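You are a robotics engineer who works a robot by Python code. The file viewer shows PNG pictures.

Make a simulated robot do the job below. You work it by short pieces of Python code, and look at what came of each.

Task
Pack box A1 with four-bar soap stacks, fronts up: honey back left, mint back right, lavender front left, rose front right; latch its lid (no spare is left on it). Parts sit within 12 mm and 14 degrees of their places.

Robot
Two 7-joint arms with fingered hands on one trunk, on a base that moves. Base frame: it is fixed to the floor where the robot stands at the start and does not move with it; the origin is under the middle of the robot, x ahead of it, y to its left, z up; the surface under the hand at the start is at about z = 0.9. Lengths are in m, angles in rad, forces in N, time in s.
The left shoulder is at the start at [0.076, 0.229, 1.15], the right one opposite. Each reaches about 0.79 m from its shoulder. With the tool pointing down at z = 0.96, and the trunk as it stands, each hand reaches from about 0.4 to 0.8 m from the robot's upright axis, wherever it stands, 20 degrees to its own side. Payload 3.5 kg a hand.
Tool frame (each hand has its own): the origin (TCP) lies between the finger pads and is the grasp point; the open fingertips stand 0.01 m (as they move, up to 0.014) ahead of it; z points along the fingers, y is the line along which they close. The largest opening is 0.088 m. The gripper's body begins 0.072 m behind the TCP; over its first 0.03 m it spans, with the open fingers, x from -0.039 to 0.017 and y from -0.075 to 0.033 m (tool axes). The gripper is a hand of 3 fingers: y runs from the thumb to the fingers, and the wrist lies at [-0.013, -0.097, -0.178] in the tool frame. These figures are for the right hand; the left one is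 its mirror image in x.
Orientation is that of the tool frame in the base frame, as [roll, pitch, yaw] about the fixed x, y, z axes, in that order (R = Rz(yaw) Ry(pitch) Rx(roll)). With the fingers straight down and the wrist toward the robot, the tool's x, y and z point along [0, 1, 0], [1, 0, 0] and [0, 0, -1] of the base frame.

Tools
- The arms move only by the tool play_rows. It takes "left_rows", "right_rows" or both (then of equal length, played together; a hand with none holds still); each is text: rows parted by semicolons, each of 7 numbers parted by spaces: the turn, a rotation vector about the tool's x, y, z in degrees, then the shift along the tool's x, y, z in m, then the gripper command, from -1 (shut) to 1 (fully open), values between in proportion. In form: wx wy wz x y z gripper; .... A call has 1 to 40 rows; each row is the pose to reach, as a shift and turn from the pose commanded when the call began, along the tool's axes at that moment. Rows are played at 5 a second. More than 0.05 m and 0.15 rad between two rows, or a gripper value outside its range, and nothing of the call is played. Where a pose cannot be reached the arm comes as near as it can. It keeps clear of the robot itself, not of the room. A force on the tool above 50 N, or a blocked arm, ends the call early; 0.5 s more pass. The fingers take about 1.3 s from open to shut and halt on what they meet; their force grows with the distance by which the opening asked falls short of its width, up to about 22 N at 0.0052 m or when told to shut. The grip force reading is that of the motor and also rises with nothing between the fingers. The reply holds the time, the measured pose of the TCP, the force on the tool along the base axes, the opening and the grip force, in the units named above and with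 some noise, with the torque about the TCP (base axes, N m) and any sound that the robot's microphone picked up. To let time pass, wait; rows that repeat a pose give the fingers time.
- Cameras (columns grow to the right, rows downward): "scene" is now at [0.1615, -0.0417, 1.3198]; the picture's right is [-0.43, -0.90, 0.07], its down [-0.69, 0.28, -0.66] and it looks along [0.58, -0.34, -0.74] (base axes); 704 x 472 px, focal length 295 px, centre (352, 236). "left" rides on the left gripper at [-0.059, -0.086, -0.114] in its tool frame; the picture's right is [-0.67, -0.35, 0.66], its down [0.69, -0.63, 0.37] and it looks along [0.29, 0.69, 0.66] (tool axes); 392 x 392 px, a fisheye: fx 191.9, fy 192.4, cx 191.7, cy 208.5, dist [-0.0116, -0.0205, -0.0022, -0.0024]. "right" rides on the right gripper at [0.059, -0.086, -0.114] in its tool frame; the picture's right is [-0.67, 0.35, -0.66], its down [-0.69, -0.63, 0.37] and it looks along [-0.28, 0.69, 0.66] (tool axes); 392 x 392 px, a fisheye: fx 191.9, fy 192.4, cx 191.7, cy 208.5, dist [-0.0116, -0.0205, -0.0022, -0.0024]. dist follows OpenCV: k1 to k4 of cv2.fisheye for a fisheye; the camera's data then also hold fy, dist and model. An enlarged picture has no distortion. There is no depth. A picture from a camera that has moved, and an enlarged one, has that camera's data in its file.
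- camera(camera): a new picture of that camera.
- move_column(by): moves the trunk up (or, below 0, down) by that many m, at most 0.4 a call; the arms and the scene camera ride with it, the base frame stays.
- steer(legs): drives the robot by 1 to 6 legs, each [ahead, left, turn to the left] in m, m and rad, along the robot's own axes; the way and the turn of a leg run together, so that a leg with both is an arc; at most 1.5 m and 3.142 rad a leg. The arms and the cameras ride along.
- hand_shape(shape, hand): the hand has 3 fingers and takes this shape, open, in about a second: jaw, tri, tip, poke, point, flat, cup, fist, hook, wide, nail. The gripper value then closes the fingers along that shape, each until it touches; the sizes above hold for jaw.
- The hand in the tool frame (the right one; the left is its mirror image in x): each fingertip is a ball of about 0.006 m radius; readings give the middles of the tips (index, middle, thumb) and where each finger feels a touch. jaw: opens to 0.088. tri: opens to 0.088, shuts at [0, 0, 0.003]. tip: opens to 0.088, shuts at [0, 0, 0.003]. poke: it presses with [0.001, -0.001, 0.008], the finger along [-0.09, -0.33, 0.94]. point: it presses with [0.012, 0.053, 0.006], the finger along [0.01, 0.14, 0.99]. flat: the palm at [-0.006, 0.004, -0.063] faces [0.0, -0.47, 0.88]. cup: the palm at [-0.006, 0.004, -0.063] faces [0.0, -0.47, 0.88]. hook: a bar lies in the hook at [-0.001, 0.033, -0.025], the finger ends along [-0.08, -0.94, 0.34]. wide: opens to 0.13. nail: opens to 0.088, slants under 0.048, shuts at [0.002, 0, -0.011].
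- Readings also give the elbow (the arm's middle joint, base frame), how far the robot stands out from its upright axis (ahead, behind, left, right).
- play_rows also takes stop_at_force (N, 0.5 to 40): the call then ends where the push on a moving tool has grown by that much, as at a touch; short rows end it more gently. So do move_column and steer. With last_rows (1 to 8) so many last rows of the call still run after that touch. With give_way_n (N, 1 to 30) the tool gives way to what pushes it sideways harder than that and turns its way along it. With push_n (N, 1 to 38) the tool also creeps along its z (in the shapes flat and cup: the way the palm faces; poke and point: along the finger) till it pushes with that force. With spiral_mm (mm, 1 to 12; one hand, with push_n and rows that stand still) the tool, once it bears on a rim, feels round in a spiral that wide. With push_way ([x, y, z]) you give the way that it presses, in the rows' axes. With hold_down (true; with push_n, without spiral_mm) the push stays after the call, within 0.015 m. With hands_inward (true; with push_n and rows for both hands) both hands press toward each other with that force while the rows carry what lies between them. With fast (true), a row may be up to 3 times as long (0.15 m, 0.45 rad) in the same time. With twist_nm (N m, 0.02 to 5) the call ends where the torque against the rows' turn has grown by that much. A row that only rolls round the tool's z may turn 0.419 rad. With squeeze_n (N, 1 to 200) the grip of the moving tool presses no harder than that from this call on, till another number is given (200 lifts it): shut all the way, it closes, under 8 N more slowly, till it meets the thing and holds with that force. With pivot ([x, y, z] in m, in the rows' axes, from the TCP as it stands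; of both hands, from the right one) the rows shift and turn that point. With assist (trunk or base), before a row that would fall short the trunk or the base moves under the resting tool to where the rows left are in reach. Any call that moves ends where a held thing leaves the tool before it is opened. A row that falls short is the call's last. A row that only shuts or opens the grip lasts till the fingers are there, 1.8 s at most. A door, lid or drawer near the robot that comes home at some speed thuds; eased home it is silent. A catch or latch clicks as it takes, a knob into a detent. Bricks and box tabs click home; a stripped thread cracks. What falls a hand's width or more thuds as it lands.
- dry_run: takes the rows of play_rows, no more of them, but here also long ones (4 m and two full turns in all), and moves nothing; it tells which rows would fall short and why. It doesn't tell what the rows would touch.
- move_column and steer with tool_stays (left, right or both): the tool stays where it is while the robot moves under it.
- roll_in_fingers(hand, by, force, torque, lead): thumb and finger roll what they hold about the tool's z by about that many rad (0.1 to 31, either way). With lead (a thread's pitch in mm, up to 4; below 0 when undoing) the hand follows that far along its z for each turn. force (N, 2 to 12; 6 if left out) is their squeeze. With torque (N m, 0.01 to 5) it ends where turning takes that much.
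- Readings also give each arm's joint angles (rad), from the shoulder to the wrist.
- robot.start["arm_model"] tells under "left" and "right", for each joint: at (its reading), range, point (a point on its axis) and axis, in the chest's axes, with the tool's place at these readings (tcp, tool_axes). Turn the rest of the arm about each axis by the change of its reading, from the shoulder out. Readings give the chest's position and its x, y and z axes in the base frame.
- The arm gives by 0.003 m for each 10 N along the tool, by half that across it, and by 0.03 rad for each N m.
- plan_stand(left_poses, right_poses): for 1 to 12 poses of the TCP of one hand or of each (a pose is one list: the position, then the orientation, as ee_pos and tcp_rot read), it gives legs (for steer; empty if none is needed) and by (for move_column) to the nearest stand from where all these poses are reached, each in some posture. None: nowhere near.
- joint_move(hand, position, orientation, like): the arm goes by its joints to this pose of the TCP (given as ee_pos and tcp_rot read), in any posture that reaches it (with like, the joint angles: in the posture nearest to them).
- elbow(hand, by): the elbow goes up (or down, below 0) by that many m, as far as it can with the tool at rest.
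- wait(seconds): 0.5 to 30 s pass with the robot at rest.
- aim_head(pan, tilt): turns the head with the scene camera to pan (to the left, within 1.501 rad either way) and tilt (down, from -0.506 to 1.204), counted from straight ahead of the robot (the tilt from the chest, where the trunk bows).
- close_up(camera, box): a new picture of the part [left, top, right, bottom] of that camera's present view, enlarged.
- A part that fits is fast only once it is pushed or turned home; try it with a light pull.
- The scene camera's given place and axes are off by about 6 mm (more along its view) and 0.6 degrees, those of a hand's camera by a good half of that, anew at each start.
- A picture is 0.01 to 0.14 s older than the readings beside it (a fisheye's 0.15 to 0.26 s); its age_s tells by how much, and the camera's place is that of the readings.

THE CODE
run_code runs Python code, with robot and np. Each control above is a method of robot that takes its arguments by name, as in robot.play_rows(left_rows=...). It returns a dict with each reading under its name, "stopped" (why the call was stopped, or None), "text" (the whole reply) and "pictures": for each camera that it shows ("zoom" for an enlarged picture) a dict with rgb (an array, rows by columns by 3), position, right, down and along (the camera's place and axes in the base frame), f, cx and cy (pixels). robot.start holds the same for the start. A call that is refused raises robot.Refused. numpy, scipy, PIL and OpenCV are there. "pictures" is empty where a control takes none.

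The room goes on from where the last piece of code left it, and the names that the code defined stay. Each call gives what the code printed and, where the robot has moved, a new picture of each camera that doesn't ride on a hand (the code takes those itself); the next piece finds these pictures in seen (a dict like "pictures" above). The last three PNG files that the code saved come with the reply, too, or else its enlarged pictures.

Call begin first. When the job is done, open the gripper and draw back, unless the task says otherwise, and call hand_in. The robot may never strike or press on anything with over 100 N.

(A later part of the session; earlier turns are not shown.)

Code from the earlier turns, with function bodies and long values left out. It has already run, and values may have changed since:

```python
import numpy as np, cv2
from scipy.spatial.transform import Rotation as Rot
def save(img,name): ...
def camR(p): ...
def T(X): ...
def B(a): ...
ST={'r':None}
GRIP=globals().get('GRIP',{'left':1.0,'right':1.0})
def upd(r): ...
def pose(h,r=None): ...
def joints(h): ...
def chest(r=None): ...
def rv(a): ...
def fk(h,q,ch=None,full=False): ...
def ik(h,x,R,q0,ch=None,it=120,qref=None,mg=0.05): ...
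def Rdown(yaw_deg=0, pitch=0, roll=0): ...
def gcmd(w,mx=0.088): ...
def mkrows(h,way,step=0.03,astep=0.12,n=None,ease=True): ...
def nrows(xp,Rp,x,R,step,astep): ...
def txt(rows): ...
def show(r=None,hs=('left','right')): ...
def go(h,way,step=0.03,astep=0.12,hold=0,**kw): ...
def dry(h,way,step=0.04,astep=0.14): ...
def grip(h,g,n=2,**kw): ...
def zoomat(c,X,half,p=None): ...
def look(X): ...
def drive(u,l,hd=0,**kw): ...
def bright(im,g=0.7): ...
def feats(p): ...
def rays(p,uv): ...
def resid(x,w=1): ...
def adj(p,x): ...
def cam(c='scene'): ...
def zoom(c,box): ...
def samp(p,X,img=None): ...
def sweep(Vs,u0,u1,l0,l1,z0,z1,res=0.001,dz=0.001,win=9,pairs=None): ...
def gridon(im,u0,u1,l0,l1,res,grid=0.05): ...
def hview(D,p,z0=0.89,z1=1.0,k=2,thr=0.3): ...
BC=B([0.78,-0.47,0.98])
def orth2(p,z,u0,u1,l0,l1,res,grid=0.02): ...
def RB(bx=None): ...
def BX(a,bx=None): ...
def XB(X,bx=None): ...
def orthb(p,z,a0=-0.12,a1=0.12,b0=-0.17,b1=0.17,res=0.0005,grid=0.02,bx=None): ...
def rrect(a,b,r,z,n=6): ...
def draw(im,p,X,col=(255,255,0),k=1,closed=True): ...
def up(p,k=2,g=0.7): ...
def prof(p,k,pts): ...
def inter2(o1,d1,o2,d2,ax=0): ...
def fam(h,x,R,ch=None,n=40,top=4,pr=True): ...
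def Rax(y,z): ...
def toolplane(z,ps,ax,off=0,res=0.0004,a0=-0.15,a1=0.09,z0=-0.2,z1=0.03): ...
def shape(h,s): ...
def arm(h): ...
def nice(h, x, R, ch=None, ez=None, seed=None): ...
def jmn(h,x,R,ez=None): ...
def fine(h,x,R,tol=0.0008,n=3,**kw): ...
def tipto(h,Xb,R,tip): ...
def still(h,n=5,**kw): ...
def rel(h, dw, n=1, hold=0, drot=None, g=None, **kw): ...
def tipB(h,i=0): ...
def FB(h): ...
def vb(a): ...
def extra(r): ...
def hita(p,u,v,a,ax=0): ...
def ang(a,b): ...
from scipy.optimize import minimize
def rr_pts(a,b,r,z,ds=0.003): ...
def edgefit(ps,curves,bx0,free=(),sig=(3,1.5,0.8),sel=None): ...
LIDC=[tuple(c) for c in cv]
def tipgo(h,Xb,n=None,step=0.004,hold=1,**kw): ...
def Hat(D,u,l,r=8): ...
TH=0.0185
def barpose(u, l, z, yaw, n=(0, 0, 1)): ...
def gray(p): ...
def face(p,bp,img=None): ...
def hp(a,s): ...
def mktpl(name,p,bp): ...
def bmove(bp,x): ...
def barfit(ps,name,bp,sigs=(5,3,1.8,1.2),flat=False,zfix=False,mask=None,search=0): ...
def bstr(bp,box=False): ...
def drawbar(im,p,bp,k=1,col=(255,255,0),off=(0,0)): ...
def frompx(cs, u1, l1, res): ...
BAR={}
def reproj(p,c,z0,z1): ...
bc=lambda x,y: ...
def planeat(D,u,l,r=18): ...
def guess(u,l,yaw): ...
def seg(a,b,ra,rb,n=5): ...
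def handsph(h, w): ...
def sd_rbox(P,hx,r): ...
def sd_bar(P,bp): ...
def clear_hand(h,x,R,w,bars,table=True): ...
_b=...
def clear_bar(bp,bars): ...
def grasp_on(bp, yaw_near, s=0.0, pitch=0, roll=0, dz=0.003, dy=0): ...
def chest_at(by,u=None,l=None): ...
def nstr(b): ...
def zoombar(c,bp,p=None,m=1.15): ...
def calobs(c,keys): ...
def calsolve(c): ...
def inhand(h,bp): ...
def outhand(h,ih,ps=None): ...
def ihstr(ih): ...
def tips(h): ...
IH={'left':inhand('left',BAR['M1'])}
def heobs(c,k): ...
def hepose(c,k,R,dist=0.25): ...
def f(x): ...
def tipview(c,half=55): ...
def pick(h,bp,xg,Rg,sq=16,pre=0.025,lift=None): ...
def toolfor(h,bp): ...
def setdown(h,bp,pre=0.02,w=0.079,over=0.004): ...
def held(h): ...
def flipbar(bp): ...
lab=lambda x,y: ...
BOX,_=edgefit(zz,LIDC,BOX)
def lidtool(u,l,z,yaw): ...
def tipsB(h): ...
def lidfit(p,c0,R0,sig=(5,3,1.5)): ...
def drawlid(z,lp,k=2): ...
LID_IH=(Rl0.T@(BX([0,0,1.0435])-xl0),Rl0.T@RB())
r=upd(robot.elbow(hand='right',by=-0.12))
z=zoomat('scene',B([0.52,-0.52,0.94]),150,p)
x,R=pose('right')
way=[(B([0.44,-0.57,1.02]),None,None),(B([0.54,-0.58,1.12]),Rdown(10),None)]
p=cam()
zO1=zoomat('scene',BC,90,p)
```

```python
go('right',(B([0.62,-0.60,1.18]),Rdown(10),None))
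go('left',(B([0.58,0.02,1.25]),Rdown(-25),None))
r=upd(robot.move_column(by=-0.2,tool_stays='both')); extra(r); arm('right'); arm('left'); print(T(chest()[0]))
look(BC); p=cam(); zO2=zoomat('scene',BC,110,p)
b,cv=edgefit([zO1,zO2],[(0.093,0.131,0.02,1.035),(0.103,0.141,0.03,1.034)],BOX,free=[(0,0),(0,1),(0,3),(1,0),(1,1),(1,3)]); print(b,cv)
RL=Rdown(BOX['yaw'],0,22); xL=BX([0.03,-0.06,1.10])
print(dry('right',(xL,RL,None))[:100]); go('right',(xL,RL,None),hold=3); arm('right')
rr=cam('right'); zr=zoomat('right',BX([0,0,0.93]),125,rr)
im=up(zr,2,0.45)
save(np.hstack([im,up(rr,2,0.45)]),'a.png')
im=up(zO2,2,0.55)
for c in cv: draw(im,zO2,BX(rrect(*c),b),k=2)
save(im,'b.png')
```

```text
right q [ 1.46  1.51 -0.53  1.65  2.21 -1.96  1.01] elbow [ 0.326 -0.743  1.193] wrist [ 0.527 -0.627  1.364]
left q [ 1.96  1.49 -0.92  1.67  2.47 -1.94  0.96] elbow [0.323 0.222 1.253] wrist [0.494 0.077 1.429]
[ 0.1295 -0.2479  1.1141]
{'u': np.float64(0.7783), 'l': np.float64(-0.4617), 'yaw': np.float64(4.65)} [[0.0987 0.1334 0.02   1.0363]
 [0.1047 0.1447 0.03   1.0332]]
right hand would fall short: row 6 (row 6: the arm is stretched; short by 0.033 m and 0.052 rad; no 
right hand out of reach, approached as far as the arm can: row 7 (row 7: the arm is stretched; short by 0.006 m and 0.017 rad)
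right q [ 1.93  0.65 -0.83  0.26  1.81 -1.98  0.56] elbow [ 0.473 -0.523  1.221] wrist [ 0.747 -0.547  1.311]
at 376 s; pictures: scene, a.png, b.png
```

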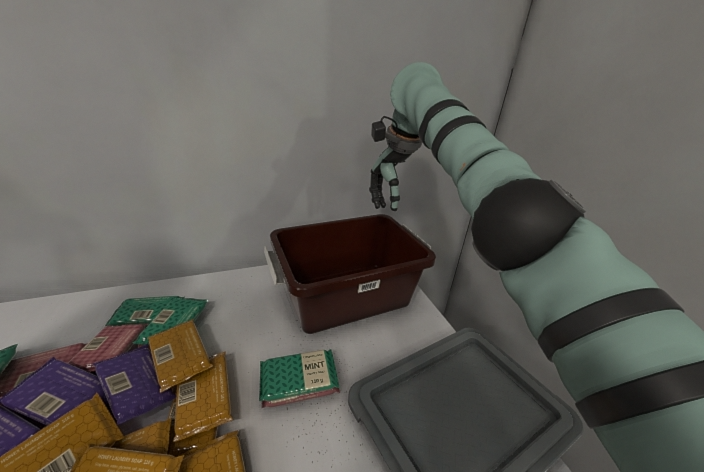

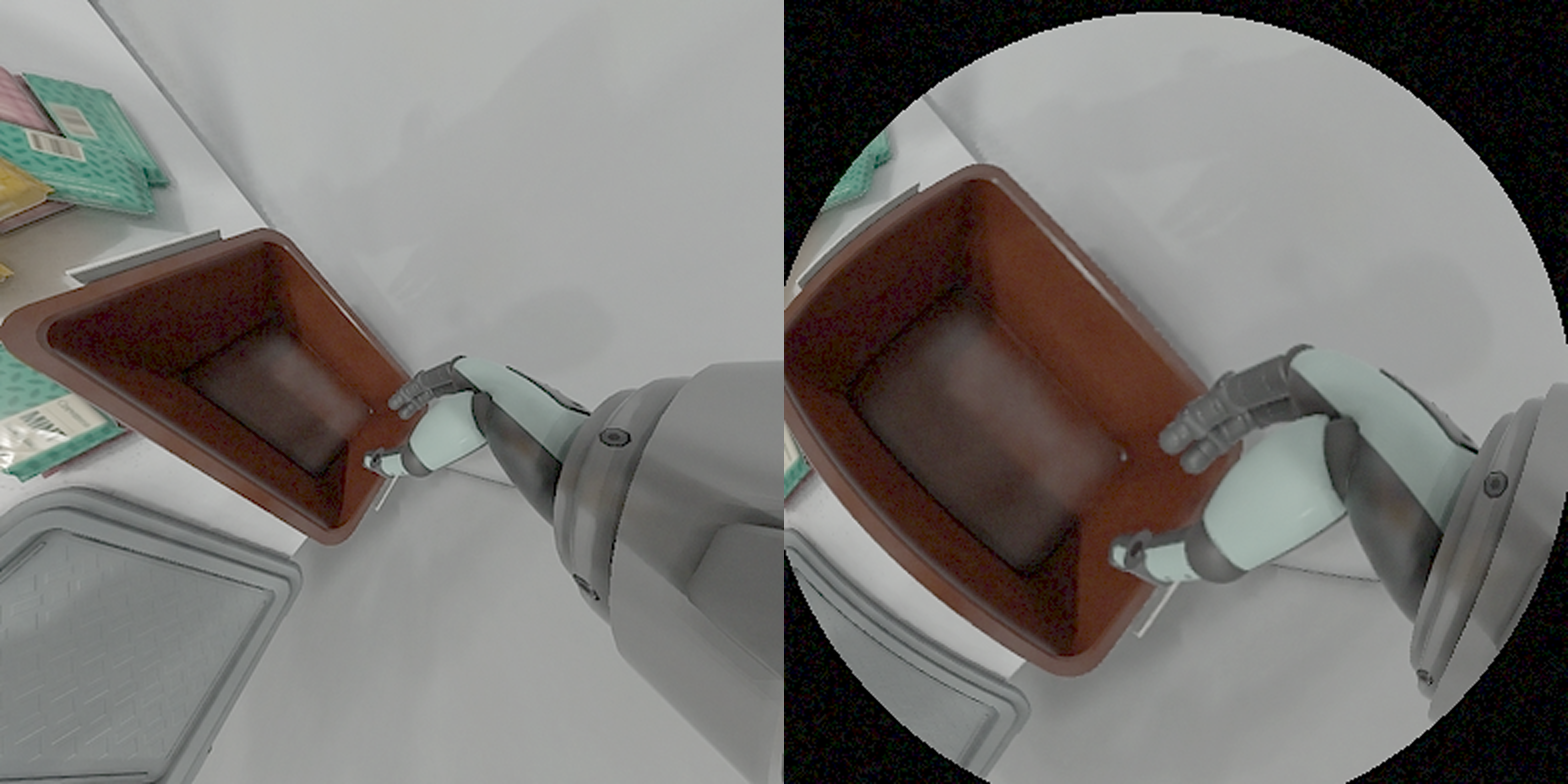

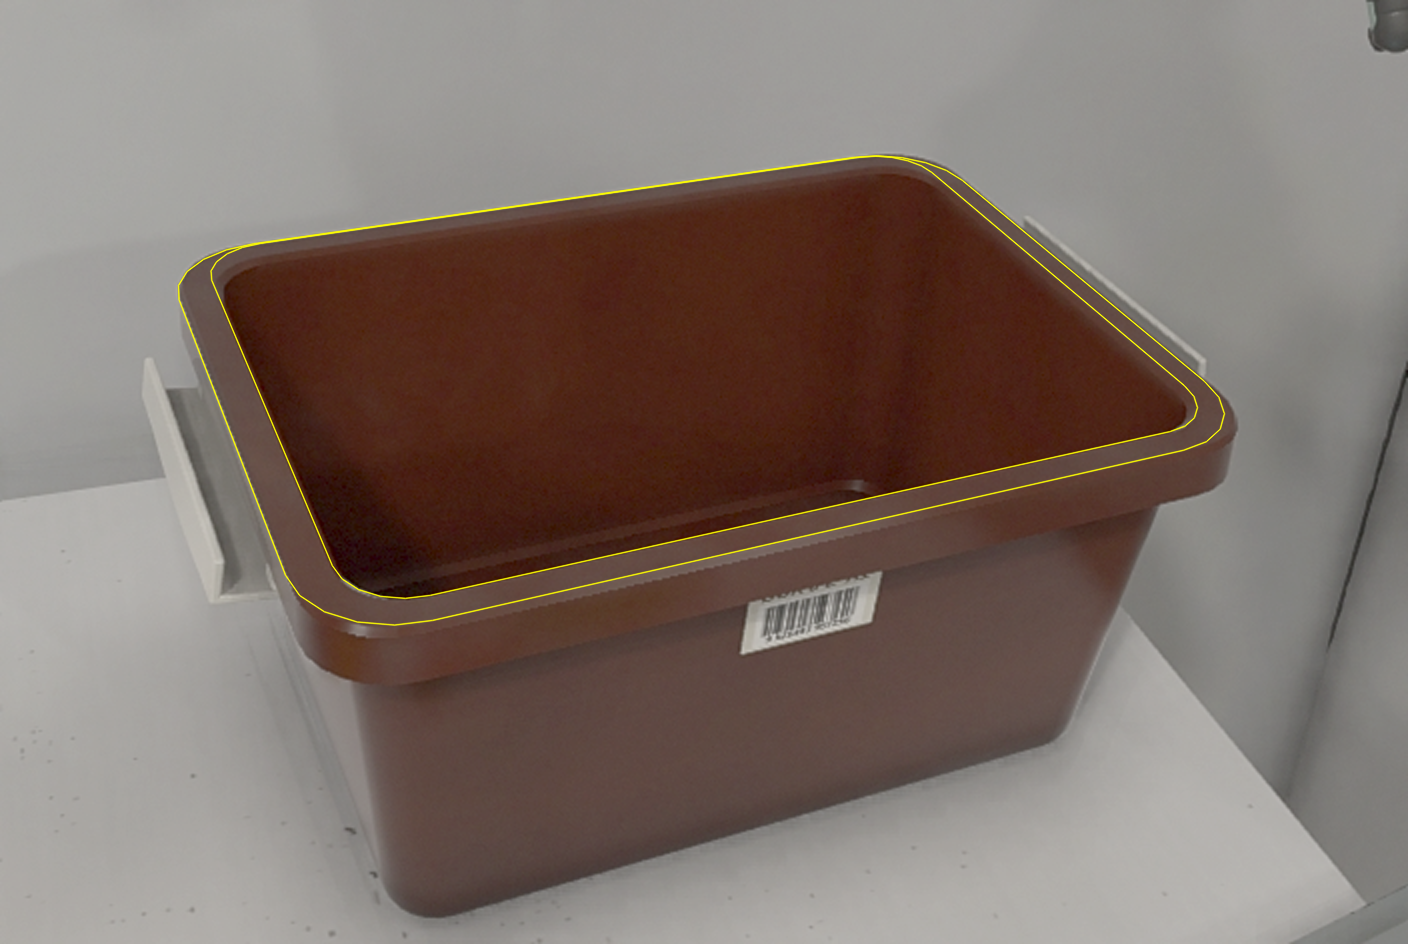

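```python
def orthb2(p,z,g=0.5,a0=-0.12,a1=0.12,b0=-0.17,b1=0.17,res=0.0005,grid=0.02):
    us=np.arange(a1,a0,-res); ls=np.arange(b1,b0,-res); L,U=np.meshgrid(ls,us)
    im=bright(samp(p,BX(np.stack([U,L,np.full_like(U,z)],-1))),g)
    return gridon(im,a0,a1,b0,b1,res,grid) if grid else im
zs_=[zoomat('right',BX([0,0,0.903]),75,rr) for i in range(4)]; za=dict(zs_[0]); za['rgb']=np.mean([a['rgb'] for a in zs_],0).astype(np.uint8)
save(np.vstack([np.hstack([orthb2(zO1,1.035),orthb2(zO2,1.035)]),np.hstack([orthb2(rr,1.035),orthb2(za,0.903,0.4)])]),'a.png')
```

```text
at 376 s; pictures: a.png
```

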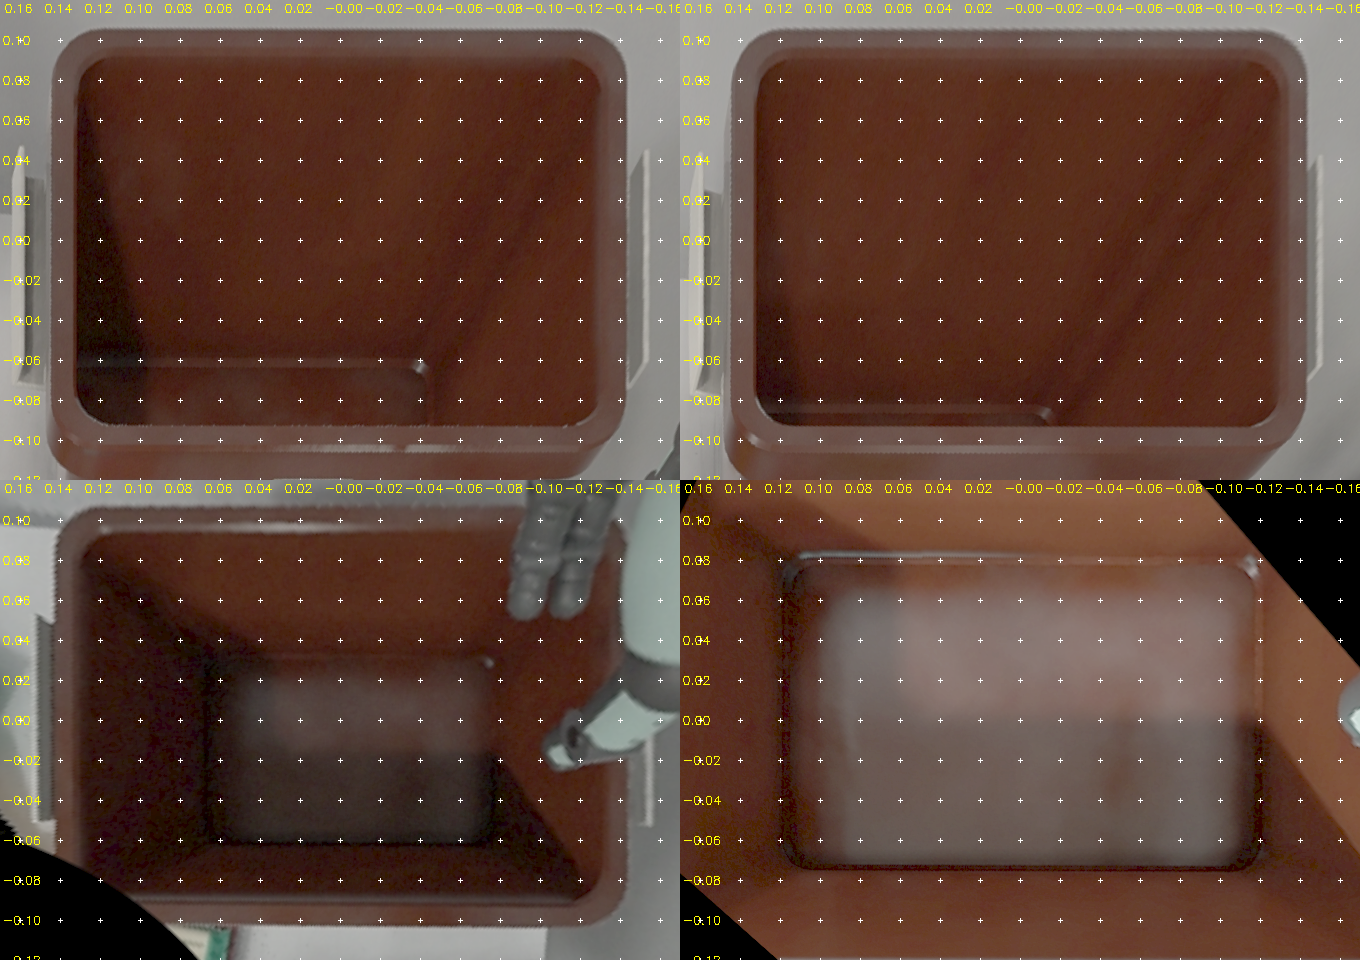

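```python
go('right',(B([0.66,-0.55,1.16]),Rdown(5),None))
lib9=r'''
ZF=0.9035
RIMC=[(0.0925,0.131,0.018,1.035),(0.1053,0.1437,0.03,1.034)]
def sd_box(P):
    p=XB(P); z=np.minimum(p[...,2],1.035); a=0.0785+(z-0.903)*0.11; b=0.118+(z-0.903)*0.1; r=0.016
    q=np.stack([np.abs(p[...,0])-(a-r),np.abs(p[...,1])-(b-r)],-1)
    din=-(np.linalg.norm(np.maximum(q,0),axis=-1)+np.minimum(q.max(-1),0)-r)
    dout=np.maximum(np.abs(p[...,0])-0.106,np.abs(p[...,1])-0.165)
    dh=np.maximum(din,dout); dz=p[...,2]-1.035
    d=np.where((dz>0)&(dh>0),np.hypot(dh,np.maximum(dz,0)),np.maximum(dh,dz))
    return np.minimum(d,p[...,2]-ZF)
def boxbar(a,b,z,yaw=-90,roll=0):
    R=RB()@rv([0,np.radians(roll),0])@rv([0,0,np.radians(yaw)]); return BX([a,b,z]),R
def zl(k): return ZF+TH*(k+0.5)
def clear_box(h,x,R,w,bars={}):
    S,L=handsph(h,w); P=S[:,:3]@R.T+x; d=sd_box(P)-S[:,3]; out={}
    for lb in np.unique(L): out[str(lb)]=round(float(d[L==lb].min())*1000,1)
    o=sorted((v,'box',k) for k,v in out.items())[:3]+clear_hand(h,x,R,w,bars,False)[:2]
    return sorted(o)
def forearm(h,x,R,q0=None):
    q,e=ik(h,x,R,joints(h) if q0 is None else q0); P=fk(h,q,full=True)[2]
    S=P[5]+(P[3]-P[5])*np.linspace(0,1,12)[:,None]; return round(float((sd_box(S)-0.05).min())*1000,1),round(e,4),T(P[3]).round(3)
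'''
open('lib9.py','w').write(lib9); exec(lib9)
q0=np.array([1.7,0.8,-1.3,1.1,1.5,-1.2,1.1])
for col,s in ((0.0575,0.016),(-0.0575,-0.016),(-0.0575,0.0)):
  for k in (0,3):
    for a,dz,roll,pitch,nb in [(0.021,0,0,0,{}),(0.021,0,0,12,{}),(0.019,0.003,5,10,{}),(-0.031,0.018,8,10,1),(-0.031,0.021,12,10,1),(-0.034,0.016,3,10,1)]:
        bp=boxbar(a,col,zl(k)+dz,roll=roll); x,R=grasp_on(bp,5,s,pitch,dz=0.004)
        bars={'back':boxbar(0.039,col,zl(k))} if nb else {}
        if k: bars['below']=boxbar(0.039,col,zl(k-1)); bars['belowF']=boxbar(-0.037,col,zl(k-1))
        print(col,k,(a,dz,roll,pitch),clear_box('right',x,R,0.070,bars)[:3],forearm('right',x,R,q0)[:2])
```

```text
0.0575 0 (0.021, 0, 0, 0) [(0.3, 'box', 'cam'), (0.5, 'box', 'ftip'), (1.5, 'box', 'ttip')] (10.8, 0.0)
0.0575 0 (0.021, 0, 0, 12) [(-1.3, 'box', 'ftip'), (1.6, 'box', 'ttip'), (3.9, 'box', 'middle')] (3.7, 0.0002)
0.0575 0 (0.019, 0.003, 5, 10) [(-2.0, 'box', 'ftip'), (3.0, 'box', 'middle'), (8.5, 'box', 'ttip')] (15.9, 0.0001)
0.0575 0 (-0.031, 0.018, 8, 10) [(-5.3, 'back', 'ftip'), (1.2, 'box', 'flange'), (2.2, 'box', 'ttip')] (33.2, 0.0001)
0.0575 0 (-0.031, 0.021, 12, 10) [(-5.4, 'back', 'ftip'), (3.2, 'box', 'ttip'), (6.5, 'box', 'thumb')] (40.8, 0.0001)
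0.0575 0 (-0.034, 0.016, 3, 10) [(-8.2, 'box', 'flange'), (-3.4, 'back', 'ftip'), (-1.5, 'box', 'ttip')] (25.9, 0.0001)
0.0575 3 (0.021, 0, 0, 0) [(0.5, 'below', 'ftip'), (1.5, 'belowF', 'ttip'), (9.5, 'box', 'middle')] (56.7, 0.0001)
0.0575 3 (0.021, 0, 0, 12) [(-1.3, 'below', 'ftip'), (1.6, 'belowF', 'ttip'), (9.1, 'box', 'middle')] (49.4, 0.0001)
0.0575 3 (0.019, 0.003, 5, 10) [(-2.0, 'below', 'ftip'), (8.3, 'box', 'middle'), (8.5, 'belowF', 'ttip')] (60.5, 0.0001)
0.0575 3 (-0.031, 0.018, 8, 10) [(-5.3, 'back', 'ftip'), (7.5, 'box', 'ttip'), (9.5, 'box', 'thumb')] (81.2, 0.0)
0.0575 3 (-0.031, 0.021, 12, 10) [(-5.4, 'back', 'ftip'), (8.5, 'box', 'ttip'), (10.6, 'below', 'ftip')] (87.2, 0.0)
0.0575 3 (-0.034, 0.016, 3, 10) [(-3.4, 'back', 'ftip'), (3.7, 'box', 'ttip'), (4.1, 'box', 'thumb')] (73.2, 0.0001)
-0.0575 0 (0.021, 0, 0, 0) [(0.3, 'box', 'cam'), (0.5, 'box', 'ftip'), (1.5, 'box', 'ttip')] (10.7, 0.0002)
-0.0575 0 (0.021, 0, 0, 12) [(-1.3, 'box', 'ftip'), (1.6, 'box', 'ttip'), (3.9, 'box', 'middle')] (3.6, 0.0001)
-0.0575 0 (0.019, 0.003, 5, 10) [(-2.0, 'box', 'ftip'), (3.0, 'box', 'middle'), (8.5, 'box', 'ttip')] (15.6, 0.0001)
-0.0575 0 (-0.031, 0.018, 8, 10) [(-5.3, 'back', 'ftip'), (1.2, 'box', 'flange'), (2.2, 'box', 'ttip')] (33.2, 0.0)
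-0.0575 0 (-0.031, 0.021, 12, 10) [(-5.4, 'back', 'ftip'), (3.2, 'box', 'ttip'), (6.5, 'box', 'thumb')] (40.8, 0.0)
-0.0575 0 (-0.034, 0.016, 3, 10) [(-8.2, 'box', 'flange'), (-3.4, 'back', 'ftip'), (-1.5, 'box', 'ttip')] (25.8, 0.0001)
-0.0575 3 (0.021, 0, 0, 0) [(0.5, 'below', 'ftip'), (1.5, 'belowF', 'ttip'), (9.5, 'box', 'middle')] (56.3, 0.0001)
-0.0575 3 (0.021, 0, 0, 12) [(-1.3, 'below', 'ftip'), (1.6, 'belowF', 'ttip'), (9.1, 'box', 'middle')] (49.2, 0.0001)
-0.0575 3 (0.019, 0.003, 5, 10) [(-2.0, 'below', 'ftip'), (8.3, 'box', 'middle'), (8.5, 'belowF', 'ttip')] (60.2, 0.0001)
-0.0575 3 (-0.031, 0.018, 8, 10) [(-5.3, 'back', 'ftip'), (7.5, 'box', 'ttip'), (9.5, 'box', 'thumb')] (81.1, 0.0003)
-0.0575 3 (-0.031, 0.021, 12, 10) [(-5.4, 'back', 'ftip'), (8.5, 'box', 'ttip'), (10.6, 'below', 'ftip')] (87.1, 0.0)
-0.0575 3 (-0.034, 0.016, 3, 10) [(-3.4, 'back', 'ftip'), (3.7, 'box', 'ttip'), (4.1, 'box', 'thumb')] (73.2, 0.0)
-0.0575 0 (0.021, 0, 0, 0) [(0.3, 'box', 'cam'), (0.5, 'box', 'ftip'), (1.5, 'box', 'ttip')] (10.6, 0.0)
-0.0575 0 (0.021, 0, 0, 12) [(-1.3, 'box', 'ftip'), (1.3, 'box', 'flange'), (1.6, 'box', 'ttip')] (3.5, 0.0001)
-0.0575 0 (0.019, 0.003, 5, 10) [(-2.0, 'box', 'ftip'), (3.0, 'box', 'middle'), (6.2, 'box', 'flange')] (15.5, 0.0001)
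-0.0575 0 (-0.031, 0.018, 8, 10) [(-5.3, 'back', 'ftip'), (1.2, 'box', 'flange'), (2.2, 'box', 'ttip')] (33.2, 0.0001)
-0.0575 0 (-0.031, 0.021, 12, 10) [(-5.4, 'back', 'ftip'), (3.2, 'box', 'ttip'), (6.5, 'box', 'thumb')] (40.8, 0.0001)
-0.0575 0 (-0.034, 0.016, 3, 10) [(-8.2, 'box', 'flange'), (-3.4, 'back', 'ftip'), (-1.5, 'box', 'ttip')] (25.8, 0.0001)
-0.0575 3 (0.021, 0, 0, 0) [(0.5, 'below', 'ftip'), (1.5, 'belowF', 'ttip'), (9.5, 'box', 'middle')] (56.2, 0.0002)
-0.0575 3 (0.021, 0, 0, 12) [(-1.3, 'below', 'ftip'), (1.6, 'belowF', 'ttip'), (9.1, 'box', 'middle')] (49.2, 0.0001)
-0.0575 3 (0.019, 0.003, 5, 10) [(-2.0, 'below', 'ftip'), (8.3, 'box', 'middle'), (8.5, 'belowF', 'ttip')] (60.1, 0.0001)
-0.0575 3 (-0.031, 0.018, 8, 10) [(-5.3, 'back', 'ftip'), (7.5, 'box', 'ttip'), (9.5, 'box', 'thumb')] (81.2, 0.0)
-0.0575 3 (-0.031, 0.021, 12, 10) [(-5.4, 'back', 'ftip'), (8.5, 'box', 'ttip'), (10.6, 'below', 'ftip')] (87.1, 0.0001)
-0.0575 3 (-0.034, 0.016, 3, 10) [(-3.4, 'back', 'ftip'), (3.7, 'box', 'ttip'), (4.1, 'box', 'thumb')] (73.2, 0.0001)
at 378 s; pictures: scene
```

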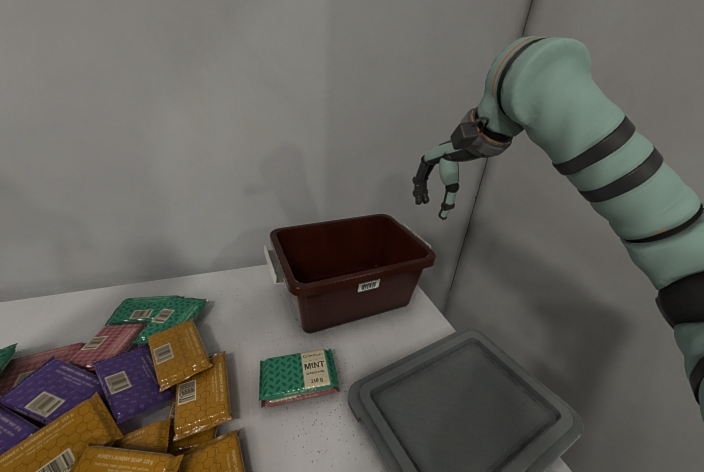

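```python
DS=B([0.0005,0.0003,0.001])   # head-camera map to arm readings
def sh(bp): return bp[0]+DS,bp[1]
def measure(h,kind,ih=None,search=0.005):
    bp0=outhand(h,ih or IH[h]); z=zoombar(h,bp0,m=1.1)
    S,L=handsph(h,0.064); x,R=pose(h); P=S[:,:3]@R.T+x
    def mask(gx,gy):
        X=np.stack([gx,gy,np.full_like(gx,TH/2)],-1)@bp0[1].T+bp0[0]; d=X-z['position']; n=np.linalg.norm(d,axis=-1,keepdims=True); d=d/n; m=np.ones(gx.shape,bool)
        for c,r_,lb in zip(P,S[:,3],L):
            if lb in ('thumb','ttip','palm'):
                v=c-z['position']; t=d@v; m&=~((v@v-t*t<(r_+0.003)**2)&(t<n[...,0]))
        return m
    bp,sc=barfit(z,kind,bp0,mask=mask,search=search,sigs=(4,2.5,1.5))
    return inhand(h,bp),sc,z,bp
xg,Rg=grasp_on(sh(BAR['M1']),0,-0.002,pitch=5,dz=0.003)
way=[(xg+[0,0,0.08],Rg,gcmd(0.078))]
print(dry('right',way+[(xg,Rg,None)])[:60]); go('right',way,hold=2); arm('right')
ok=pick('right',sh(BAR['M1']),xg,Rg,sq=200); print(ok,ihstr(IH['right']))
ih,sc,z,bp=measure('right','mintF'); print(ihstr(ih),sc)
rel('right',[0,0,0.04],n=5,hold=1)
ih,sc,z,bp=measure('right','mintF'); print(ihstr(ih),sc); save(drawbar(up(z),z,bp,2),'a.png')
```

```text
every row is in reach
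right fingertips at the last pose, as 
right q [ 1.54  0.86 -0.97  2.08  1.74 -2.14  2.29] elbow [ 0.462 -0.612  1.121] wrist [ 0.499 -0.33   1.184]
err (tool) [-0.3  1.4  2.2]
right tips [[4.8, 37.8, 3.7], [-9.1, 37.7, 3.4], [0.0, -38.1, 3.0]] touch [[4.6, 34.9, 3.4], [-9.7, 35.1, 1.9], [0.2, -33.8, 2.8]] op 0.0641 gf 22.7
True c(mm) [-2.  -1.4  0.4] X [-0.996  0.005 -0.084] Z [ 0.084 -0.003 -0.996]
c(mm) [-2.3  0.1 -0.5] X [-0.996 -0.008 -0.09 ] Z [ 0.09  -0.011 -0.996] [0.98]
c(mm) [-2.5 -2.2 -0.3] X [-0.997  0.007 -0.081] Z [ 0.081 -0.011 -0.997] [0.97]
at 390 s; pictures: scene, a.png
```

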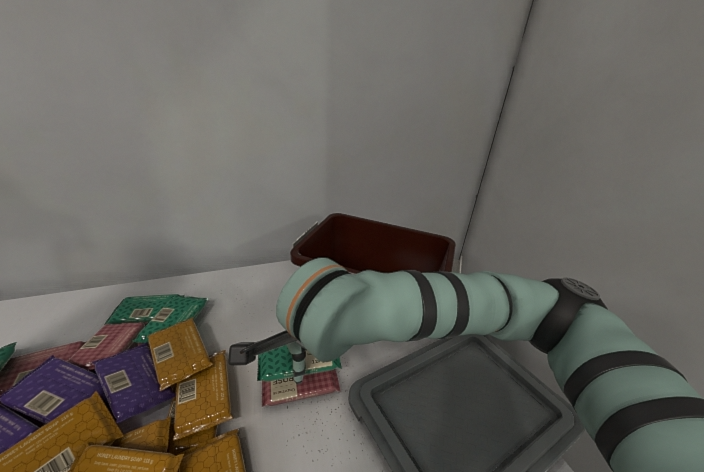

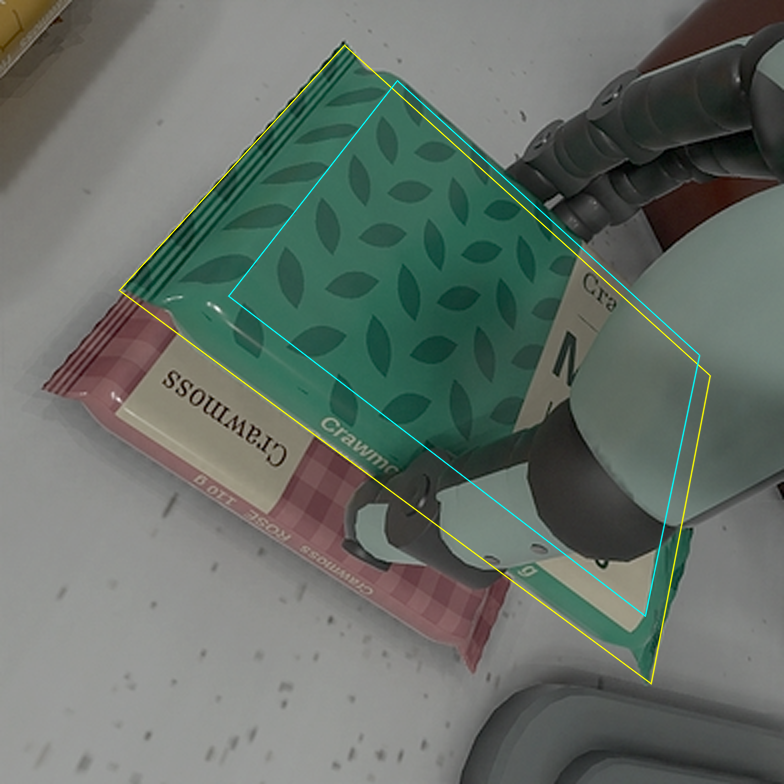

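```python
rr=robot.camera(camera='right'); print([k for k in rr.keys()][:8])
MT={}
def getmount(c,n=12):
    ts=[];Rs=[]
    for i in range(n):
        r=upd(robot.wait(seconds=0.5)) if i%4==0 else None
        p=robot.camera(camera=c)['pictures'][c]; x,R=pose(c); ts.append(R.T@(p['position']-x)); Rs.append(R.T@camR(p))
    MT[c]=(np.mean(ts,0),Rot.from_matrix(np.array(Rs)).mean().as_matrix()); print(c,MT[c][0],np.std(ts,0))
getmount('right',8); getmount('left',8)
lib10=r'''
def camtool(c,z):
    b=robot.camera(camera=c)['pictures'][c]; R=camR(b)@MT[c][1].T; return b['position']-R@MT[c][0],R
def measure(h,kind,ih=None,search=0.005):
    ps=camtool(h,None); bp0=outhand(h,ih or IH[h],ps); z=zoombar(h,bp0,m=1.1)
    S,L=handsph(h,0.064); x,R=ps; P=S[:,:3]@R.T+x
    def mask(gx,gy):
        X=np.stack([gx,gy,np.full_like(gx,TH/2)],-1)@bp0[1].T+bp0[0]; d=X-z['position']; n=np.linalg.norm(d,axis=-1,keepdims=True); d=d/n; m=np.ones(gx.shape,bool)
        for c,r_,lb in zip(P,S[:,3],L):
            if lb in ('thumb','ttip','palm'):
                v=c-z['position']; t=d@v; m&=~((v@v-t*t<(r_+0.003)**2)&(t<n[...,0]))
        return m
    bp,sc=barfit(z,kind,bp0,mask=mask,search=search,sigs=(4,2.5,1.5))
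    return (R.T@(bp[0]-x),R.T@bp[1]),sc,z,bp
INBOX=globals().get('INBOX',{})   # name -> (centre, axes) in the box frame
def inbox_world(): return {k:(BX(c),RB()@R) for k,(c,R) in INBOX.items()}
def tobox(bp): return XB(bp[0]),RB().T@bp[1]
WREL=0.0705
def plan_place(ih,row,b,k,pr=True):
    yaw=-90 if ih[1][0,0]<0 else 90
    bars=inbox_world(); S,L=handsph('right',WREL); best=None
    at=0.030 if row=='back' else -0.037
    q0=np.array([1.7,0.8,-1.3,1.1,1.5,-1.2,1.1])
    def ev(v):
        a,dz,roll,pit=v[0]/1000,v[1]/1000,v[2],v[3]
        Rb=RB()@rv([0,np.radians(roll),0])@rv([np.radians(pit),0,0])@rv([0,0,np.radians(yaw)]); c=BX([a,b,zl(k)+dz])
        R=Rb@ih[1].T; x=c-R@ih[0]; P=S[:,:3]@R.T+x; Pb=_b@Rb.T+c
        db=sd_box(P)-S[:,3]; big=np.isin(L,['flange','cam','wrist','palm']); db=db-big*0.003
        dd=[db.min()]+[(sd_bar(P,q)-S[:,3]).min()+0.0008 for q in bars.values()]
        dd.append(sd_box(Pb).min()-0.0003)
        dd+=[sd_bar(Pb[:-18],q).min()-0.0003 for q in bars.values()]
        return x,R,(c,Rb),np.array(dd)*1000
    def cost(v):
        x,R,bp,dd=ev(v)
        return 3*np.maximum(2.0-dd,0).sum()+0.35*abs(v[0]-at*1000)+0.25*v[1]+0.12*abs(v[2])+0.02*v[2]**2*0.2+0.25*abs(v[3])+3*max(0,-v[2])
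    v0=np.array([20,5,4,0.]) if row=='back' else np.array([-31,24,8,0.])
    s=minimize(cost,v0,method='Nelder-Mead',options=dict(initial_simplex=np.vstack([v0,v0+np.eye(4)*3]),xatol=0.1,fatol=0.01))
    x,R,bp,dd=ev(s.x)
    if pr: print('plan a,dz,roll,pitch',s.x.round(1),'min',dd.min().round(1),clear_box('right',x,R,WREL,bars)[:4],'forearm',forearm('right',x,R,q0))
    return x,R,bp
def fitbox(show_=False):
    global BOX
    p=cam(); z=zoomat('scene',BX([0,0,1.0]),115,p); b,_=edgefit(z,RIMC,BOX,sig=(2,1.2,0.8))
    d=np.array([(b['u']-BOX['u'])*1000,(b['l']-BOX['l'])*1000,b['yaw']-BOX['yaw']]).round(1); BOX={k:float(v) for k,v in b.items()}; print('box',BOX,'moved',d)
    im=up(z,2,0.55)
    for c in RIMC: draw(im,z,BX(rrect(*c)),k=2)
    return im
def lookin(step=0.03):
    R=Rdown(BOX['yaw']+10,12,14); x=BX([0.005,-0.115,1.085]); go('right',(x,R,None),step=step,hold=3)
def seebars(names,kinds,guess):
    # poses of bars in the box frame, relative to the rim seen in the same picture
    p=cam('right'); zb=zoomat('right',BX([0,0,1.0]),140,p)
    bx,_=edgefit(p,RIMC,BOX,sig=(1.5,0.8),sel=lambda P,N:(P[:,1]>-0.07)|(P[:,0]<-0.08))
    dr=np.array([(bx['u']-BOX['u'])*1000,(bx['l']-BOX['l'])*1000,bx['yaw']-BOX['yaw']]).round(1); out={}
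    for nm,kd,g in zip(names,kinds,guess):
        g0=(BX(g[0],bx),RB(bx)@g[1]); z=zoombar('right',g0,p,m=1.3); bp,sc=barfit(z,kd,g0,search=0.012,sigs=(3,2,1.5))
        c,R=XB(bp[0],bx),RB(bx).T@bp[1]; out[nm]=(c,R)
        print(nm,'a,b,z',(c*1000).round(1),'yaw %.1f'%np.degrees(np.arctan2(R[1,0],R[0,0])),'n',R[:,2].round(3),sc,'rim',dr)
    im=up(p,2,0.5)
    for c in RIMC: draw(im,p,BX(rrect(*c),bx),k=2)
    for nm,(c,R) in out.items(): drawbar(im,p,(BX(c,bx),RB(bx)@R),2)
    return out,im
'''
open('lib10.py','w').write(lib10); exec(lib10)
ih,sc,z,bp=measure('right','mintF'); print(ihstr(ih),sc); IH['right']=ih
go('right',(B([0.60,-0.50,1.13]),Rdown(5,5,0),None),hold=1)
im=fitbox(); save(im,'a.png')
xp,Rp,bpp=plan_place(IH['right'],'back',-0.0575,0)
```

```text
['stopped', 'text', 'taken', 'pictures']
right [ 0.0576 -0.0879 -0.1144] [0. 0. 0.]
left [-0.0592 -0.0865 -0.1133] [0. 0. 0.]
c(mm) [-2.4 -2.1 -0.3] X [-0.997  0.    -0.078] Z [ 0.078 -0.012 -0.997] [0.97]
box {'u': 0.7746, 'l': -0.4867, 'yaw': 7.59} moved [  0.7 -24.6   2.8]
plan a,dz,roll,pitch [20.6  6.8  0.   0. ] min 2.0 [(2.0, 'box', 'ftip'), (2.1, 'box', 'middle'), (4.8, 'box', 'ttip')] forearm (12.1, 0.0001, array([ 0.438, -0.655,  1.112]))
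at 395 s; pictures: scene, a.png
```

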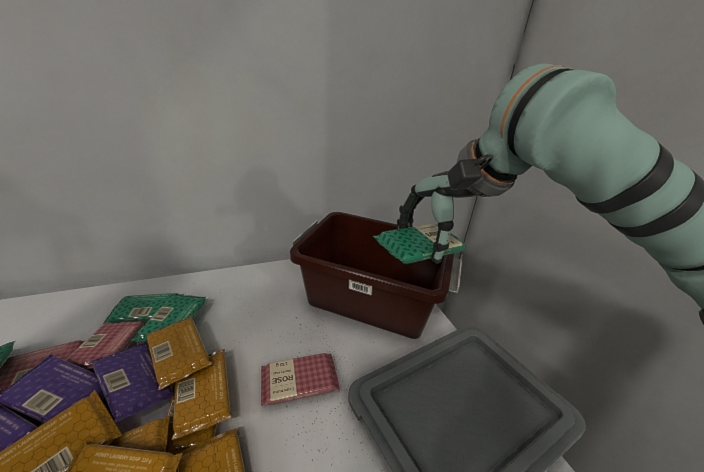

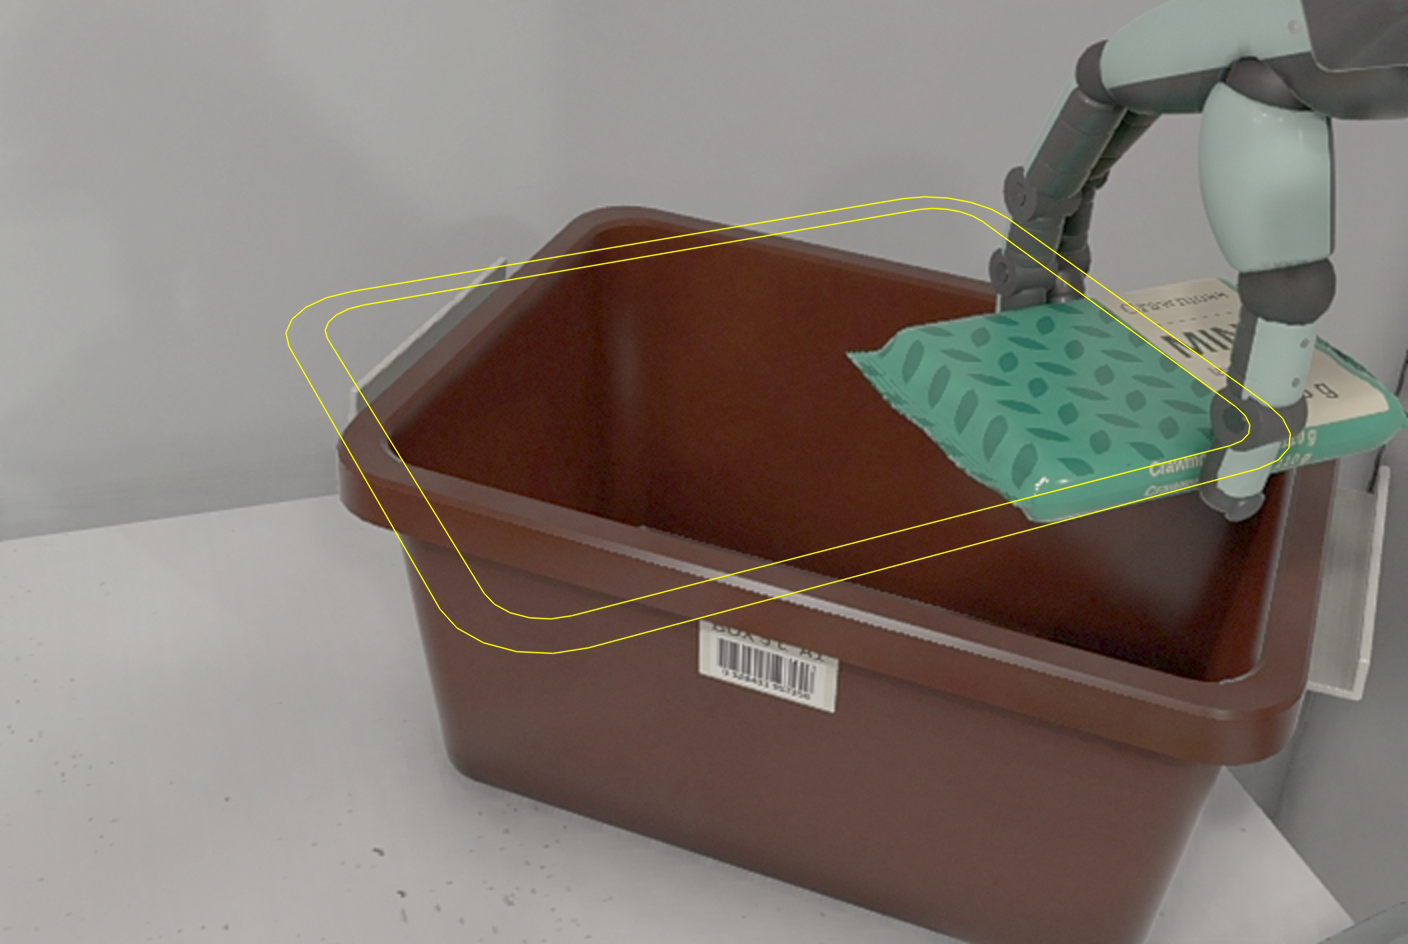

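```python
p=cam(); z=zoomat('scene',BX([0,0,1.0]),115,p)
go('right',(B([0.56,-0.62,1.16]),Rdown(5,5,0),None),hold=1)
z=zoomat('scene',B([0.78,-0.5,0.98]),135)
save(orth2(z,1.035,0.58,1.0,-0.72,-0.28,0.0006,0.02),'a.png'); save(up(z,2,0.6),'b.png')
```

```text
at 397 s; pictures: scene, a.png, b.png
```

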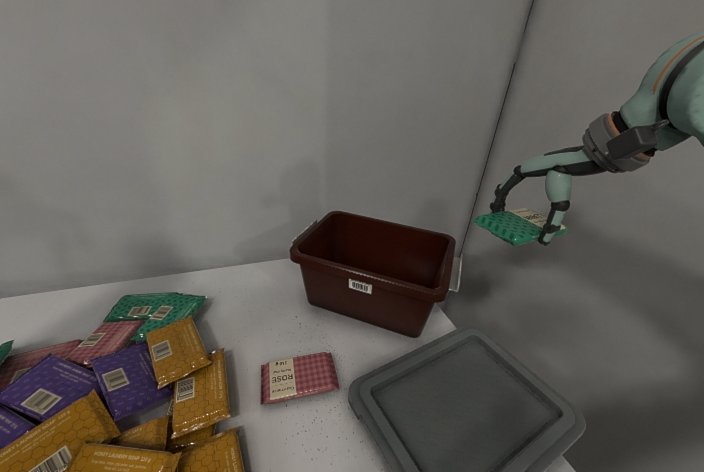

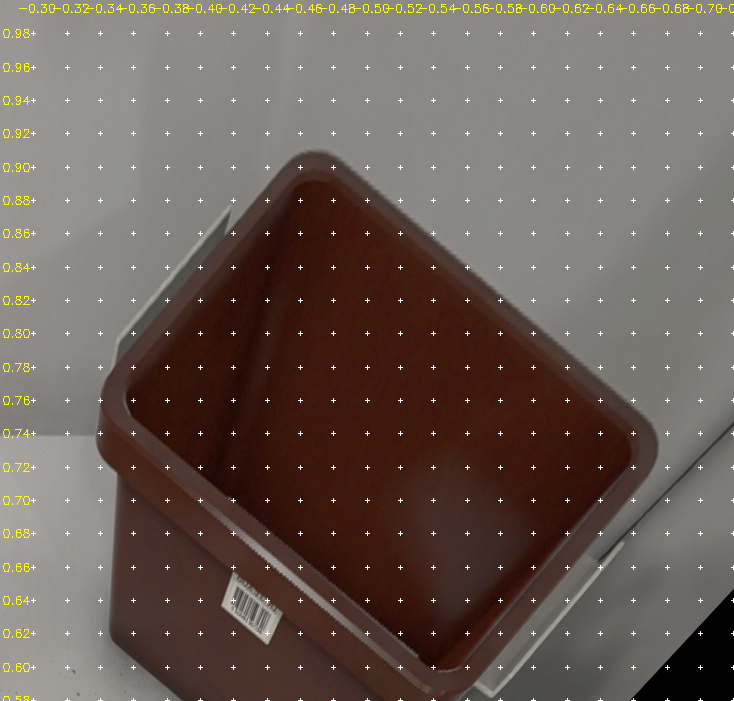

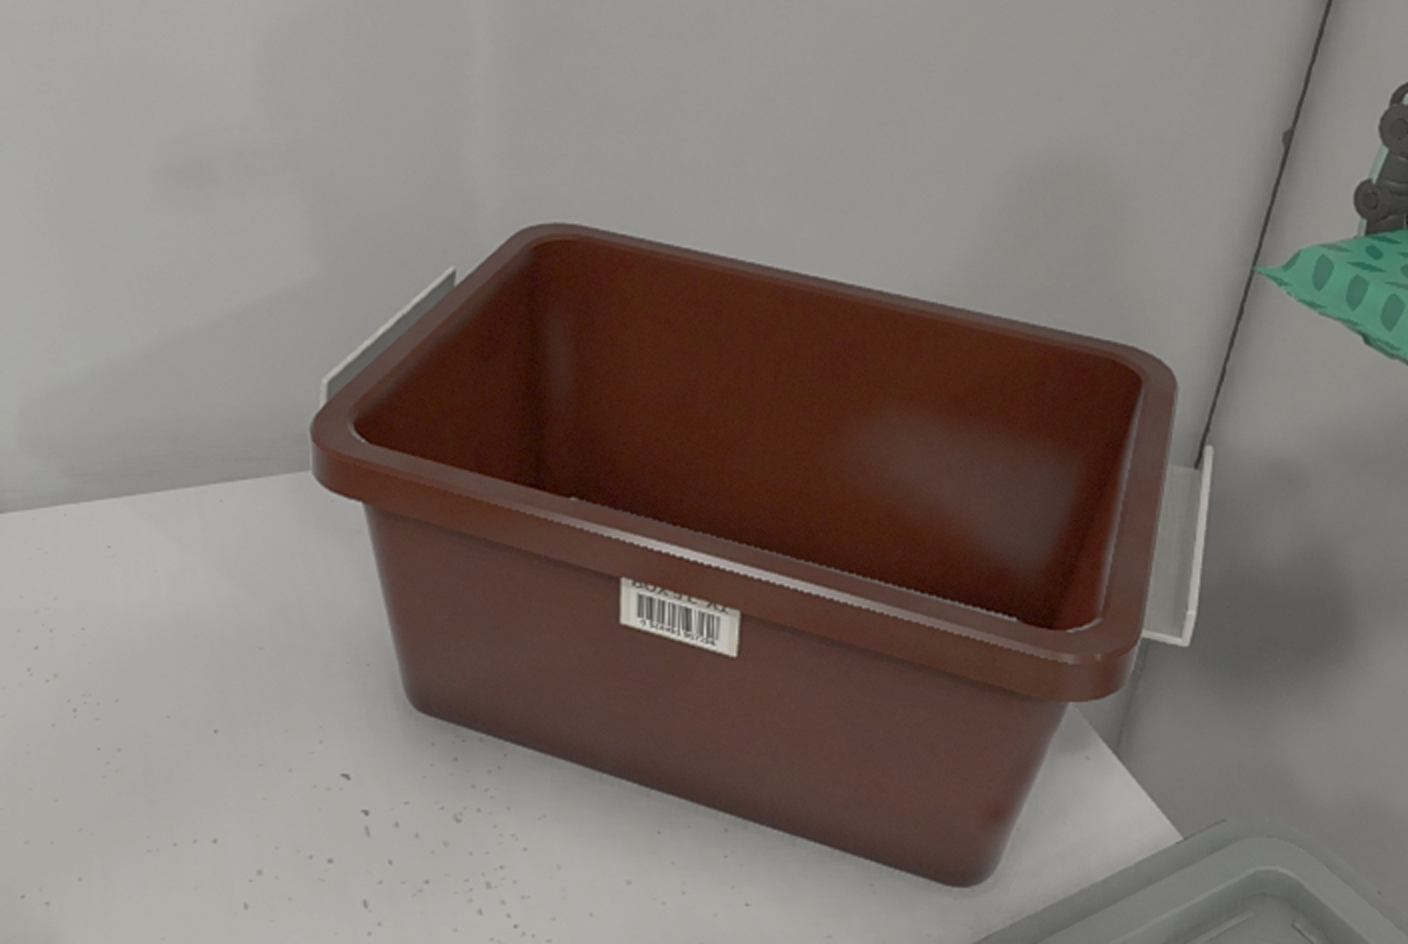

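```python
BOX,_=edgefit(z,RIMC,dict(u=0.745,l=-0.507,yaw=-41),sig=(4,2,1)); BOX={k:float(v) for k,v in BOX.items()}; print(BOX)
lib11=r'''
HOLD=globals().get('HOLD',{'left':False,'right':False})
LIDP=globals().get('LIDP',None)
def heapbars(): return {k:v for k,v in BAR.items() if k not in GONE}
GONE=globals().get('GONE',set())
def sd_heap(P):
    # coarse envelope of everything on the table's left part
    t=T(P); out=np.full(len(P),1.0)
    for c,hx in [((0.63,0.21,0.93),(0.19,0.17,0.04)),((0.61,-0.06,0.925),(0.28,0.20,0.035)),((0.86,0.27,0.905),(0.04,0.065,0.013)),((0.37,0.2,0.905),(0.04,0.065,0.013))]:
        out=np.minimum(out,sd_rbox(t-np.array(c),hx,0.005))
    return out
def world_clear(h,x,R,w,hold,skip=()):
    S,L=handsph(h,w); P=S[:,:3]@R.T+x; r=S[:,3]
    if hold:
        bp=outhand(h,IH[h],(x,R)); P=np.vstack([P,_b@bp[1].T+bp[0]]); r=np.r_[r,np.full(len(_b),0.0012)]; L=np.r_[L,['bar']*len(_b)]
    t=T(P); D={}
    if 'box' not in skip: D['box']=np.where((np.abs(XB(P)[:,0])<0.3)&(np.abs(XB(P)[:,1])<0.4),sd_box(P),1)
    if 'heap' not in skip: D['heap']=sd_heap(P)
    if 'table' not in skip: D['table']=P[:,2]-0.9
    D['wall']=np.minimum(0.94-t[:,0],t[:,1]+0.93)
    D['A2']=sd_rbox(t-np.array([0.55,0.56,0.97]),(0.2,0.17,0.08),0.01); D['scale']=sd_rbox(t-np.array([0.80,0.50,1.05]),(0.14,0.11,0.2),0.01)
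    if LIDP is not None and 'lid' not in skip: D['lid']=sd_rbox((P-LIDP[0])@LIDP[1]+[0,0,0.009],(0.108,0.146,0.01),0.005)
    if 'R1' not in GONE and 'R1' not in skip: D['R1']=sd_bar(P,BAR['R1'])
    if 'inbox' not in skip:
        for k,q in inbox_world().items(): D[k]=sd_bar(P,q)
    if 'other' not in skip:
        o='left' if h=='right' else 'right'; xo,Ro=pose(o); So,_=handsph(o,0.088); Po=So[:,:3]@Ro.T+xo
        D['other']=(np.linalg.norm(P[:,None]-Po[None],axis=2)-So[:,3]).min(1)
    best=(9,'','')
    for k,d in D.items():
        d=d-r; i=d.argmin()
        if d[i]<best[0]: best=(float(d[i]),k,str(L[i]))
    return best
def path_clear(h,way,skip=()):
    xp,Rp=pose(h); gp=GRIP[h]; best=(9,'','')
    for x,R,g in way:
        x=xp if x is None else np.asarray(x,float); R=Rp if R is None else R; g=gp if g is None else g
        n=nrows(xp,Rp,x,R,0.006,0.04); wv=Rot.from_matrix(Rp.T@R).as_rotvec()
        w=0.065 if HOLD[h] else 0.044*(max(g,gp)+1)
        for s in np.arange(1,n+1)/n:
            c=world_clear(h,xp+(x-xp)*s,Rp@rv(wv*s),w,HOLD[h],skip)
            if c[0]<best[0]: best=c
        xp,Rp,gp=x,R,g
    return best
def sgo(h,way,need=0.012,skip=(),**kw):
    if isinstance(way,tuple): way=[way]
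    c=path_clear(h,way,skip)
    assert c[0]>=need,('too near',c)
    d=robot.dry_run(**{h+'_rows':txt(mkrows(h,way,kw.get('step',0.03),kw.get('astep',0.12)))})['text']
    assert d.startswith('every'),d[:250]
    return go(h,way,**kw)
'''
open('lib11.py','w').write(lib11); exec(lib11)
HOLD['right']=True; GONE.add('M1')
look(B([0.55,-0.5,0.92])); zl_=zoomat('scene',B([0.48,-0.548,0.918]),150)
b,_=edgefit(zl_,[(c[0],c[1],c[2],0.9195) for c in LIDC],dict(u=0.48,l=-0.548,yaw=12)); print('lid',b); LIDB=b; LIDP=(B([b['u'],b['l'],0.9195]),RB(b))
look(BC)
GB=np.array([-0.099,0.045,1.029]); TGT=dict(u=0.770,l=-0.462,yaw=3.0)
for bx in (BOX,TGT): print(nstr(nice('left',BX(GB,bx),Rdown(bx['yaw']))))
xg=BX(GB); Rg=Rdown(BOX['yaw'])
sgo('left',[(B([0.6,-0.3,1.18]),Rg,gcmd(0.036)),(xg+[0,0,0.04],Rg,None)],hold=2); arm('left'); fine('left',xg+[0,0,0.03],Rg); print(tipsB('left'))
```

```text
{'u': 0.7472, 'l': -0.5073, 'yaw': -40.06}
lid {'u': np.float64(0.4817), 'l': np.float64(-0.5455), 'yaw': np.float64(10.74)}
[ 2.04  0.24 -1.44  0.88  1.93 -1.16  0.76] elbow [ 0.47 -0.1   1.19] mg 0.64
[ 2.24  0.06 -1.66  0.85  1.99 -1.5   1.79] elbow [ 0.44 -0.16  1.22] mg 0.46
left q [ 1.98  0.21 -1.09  0.86  1.76 -1.43  0.81] elbow [ 0.473 -0.101  1.182] wrist [ 0.631 -0.335  1.249]
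[[-0.0772, 0.039, 1.0562], [-0.077, 0.053, 1.0574], [-0.126, 0.0439, 1.0572]]
at 406 s; pictures: scene, 642_zoom.png
```

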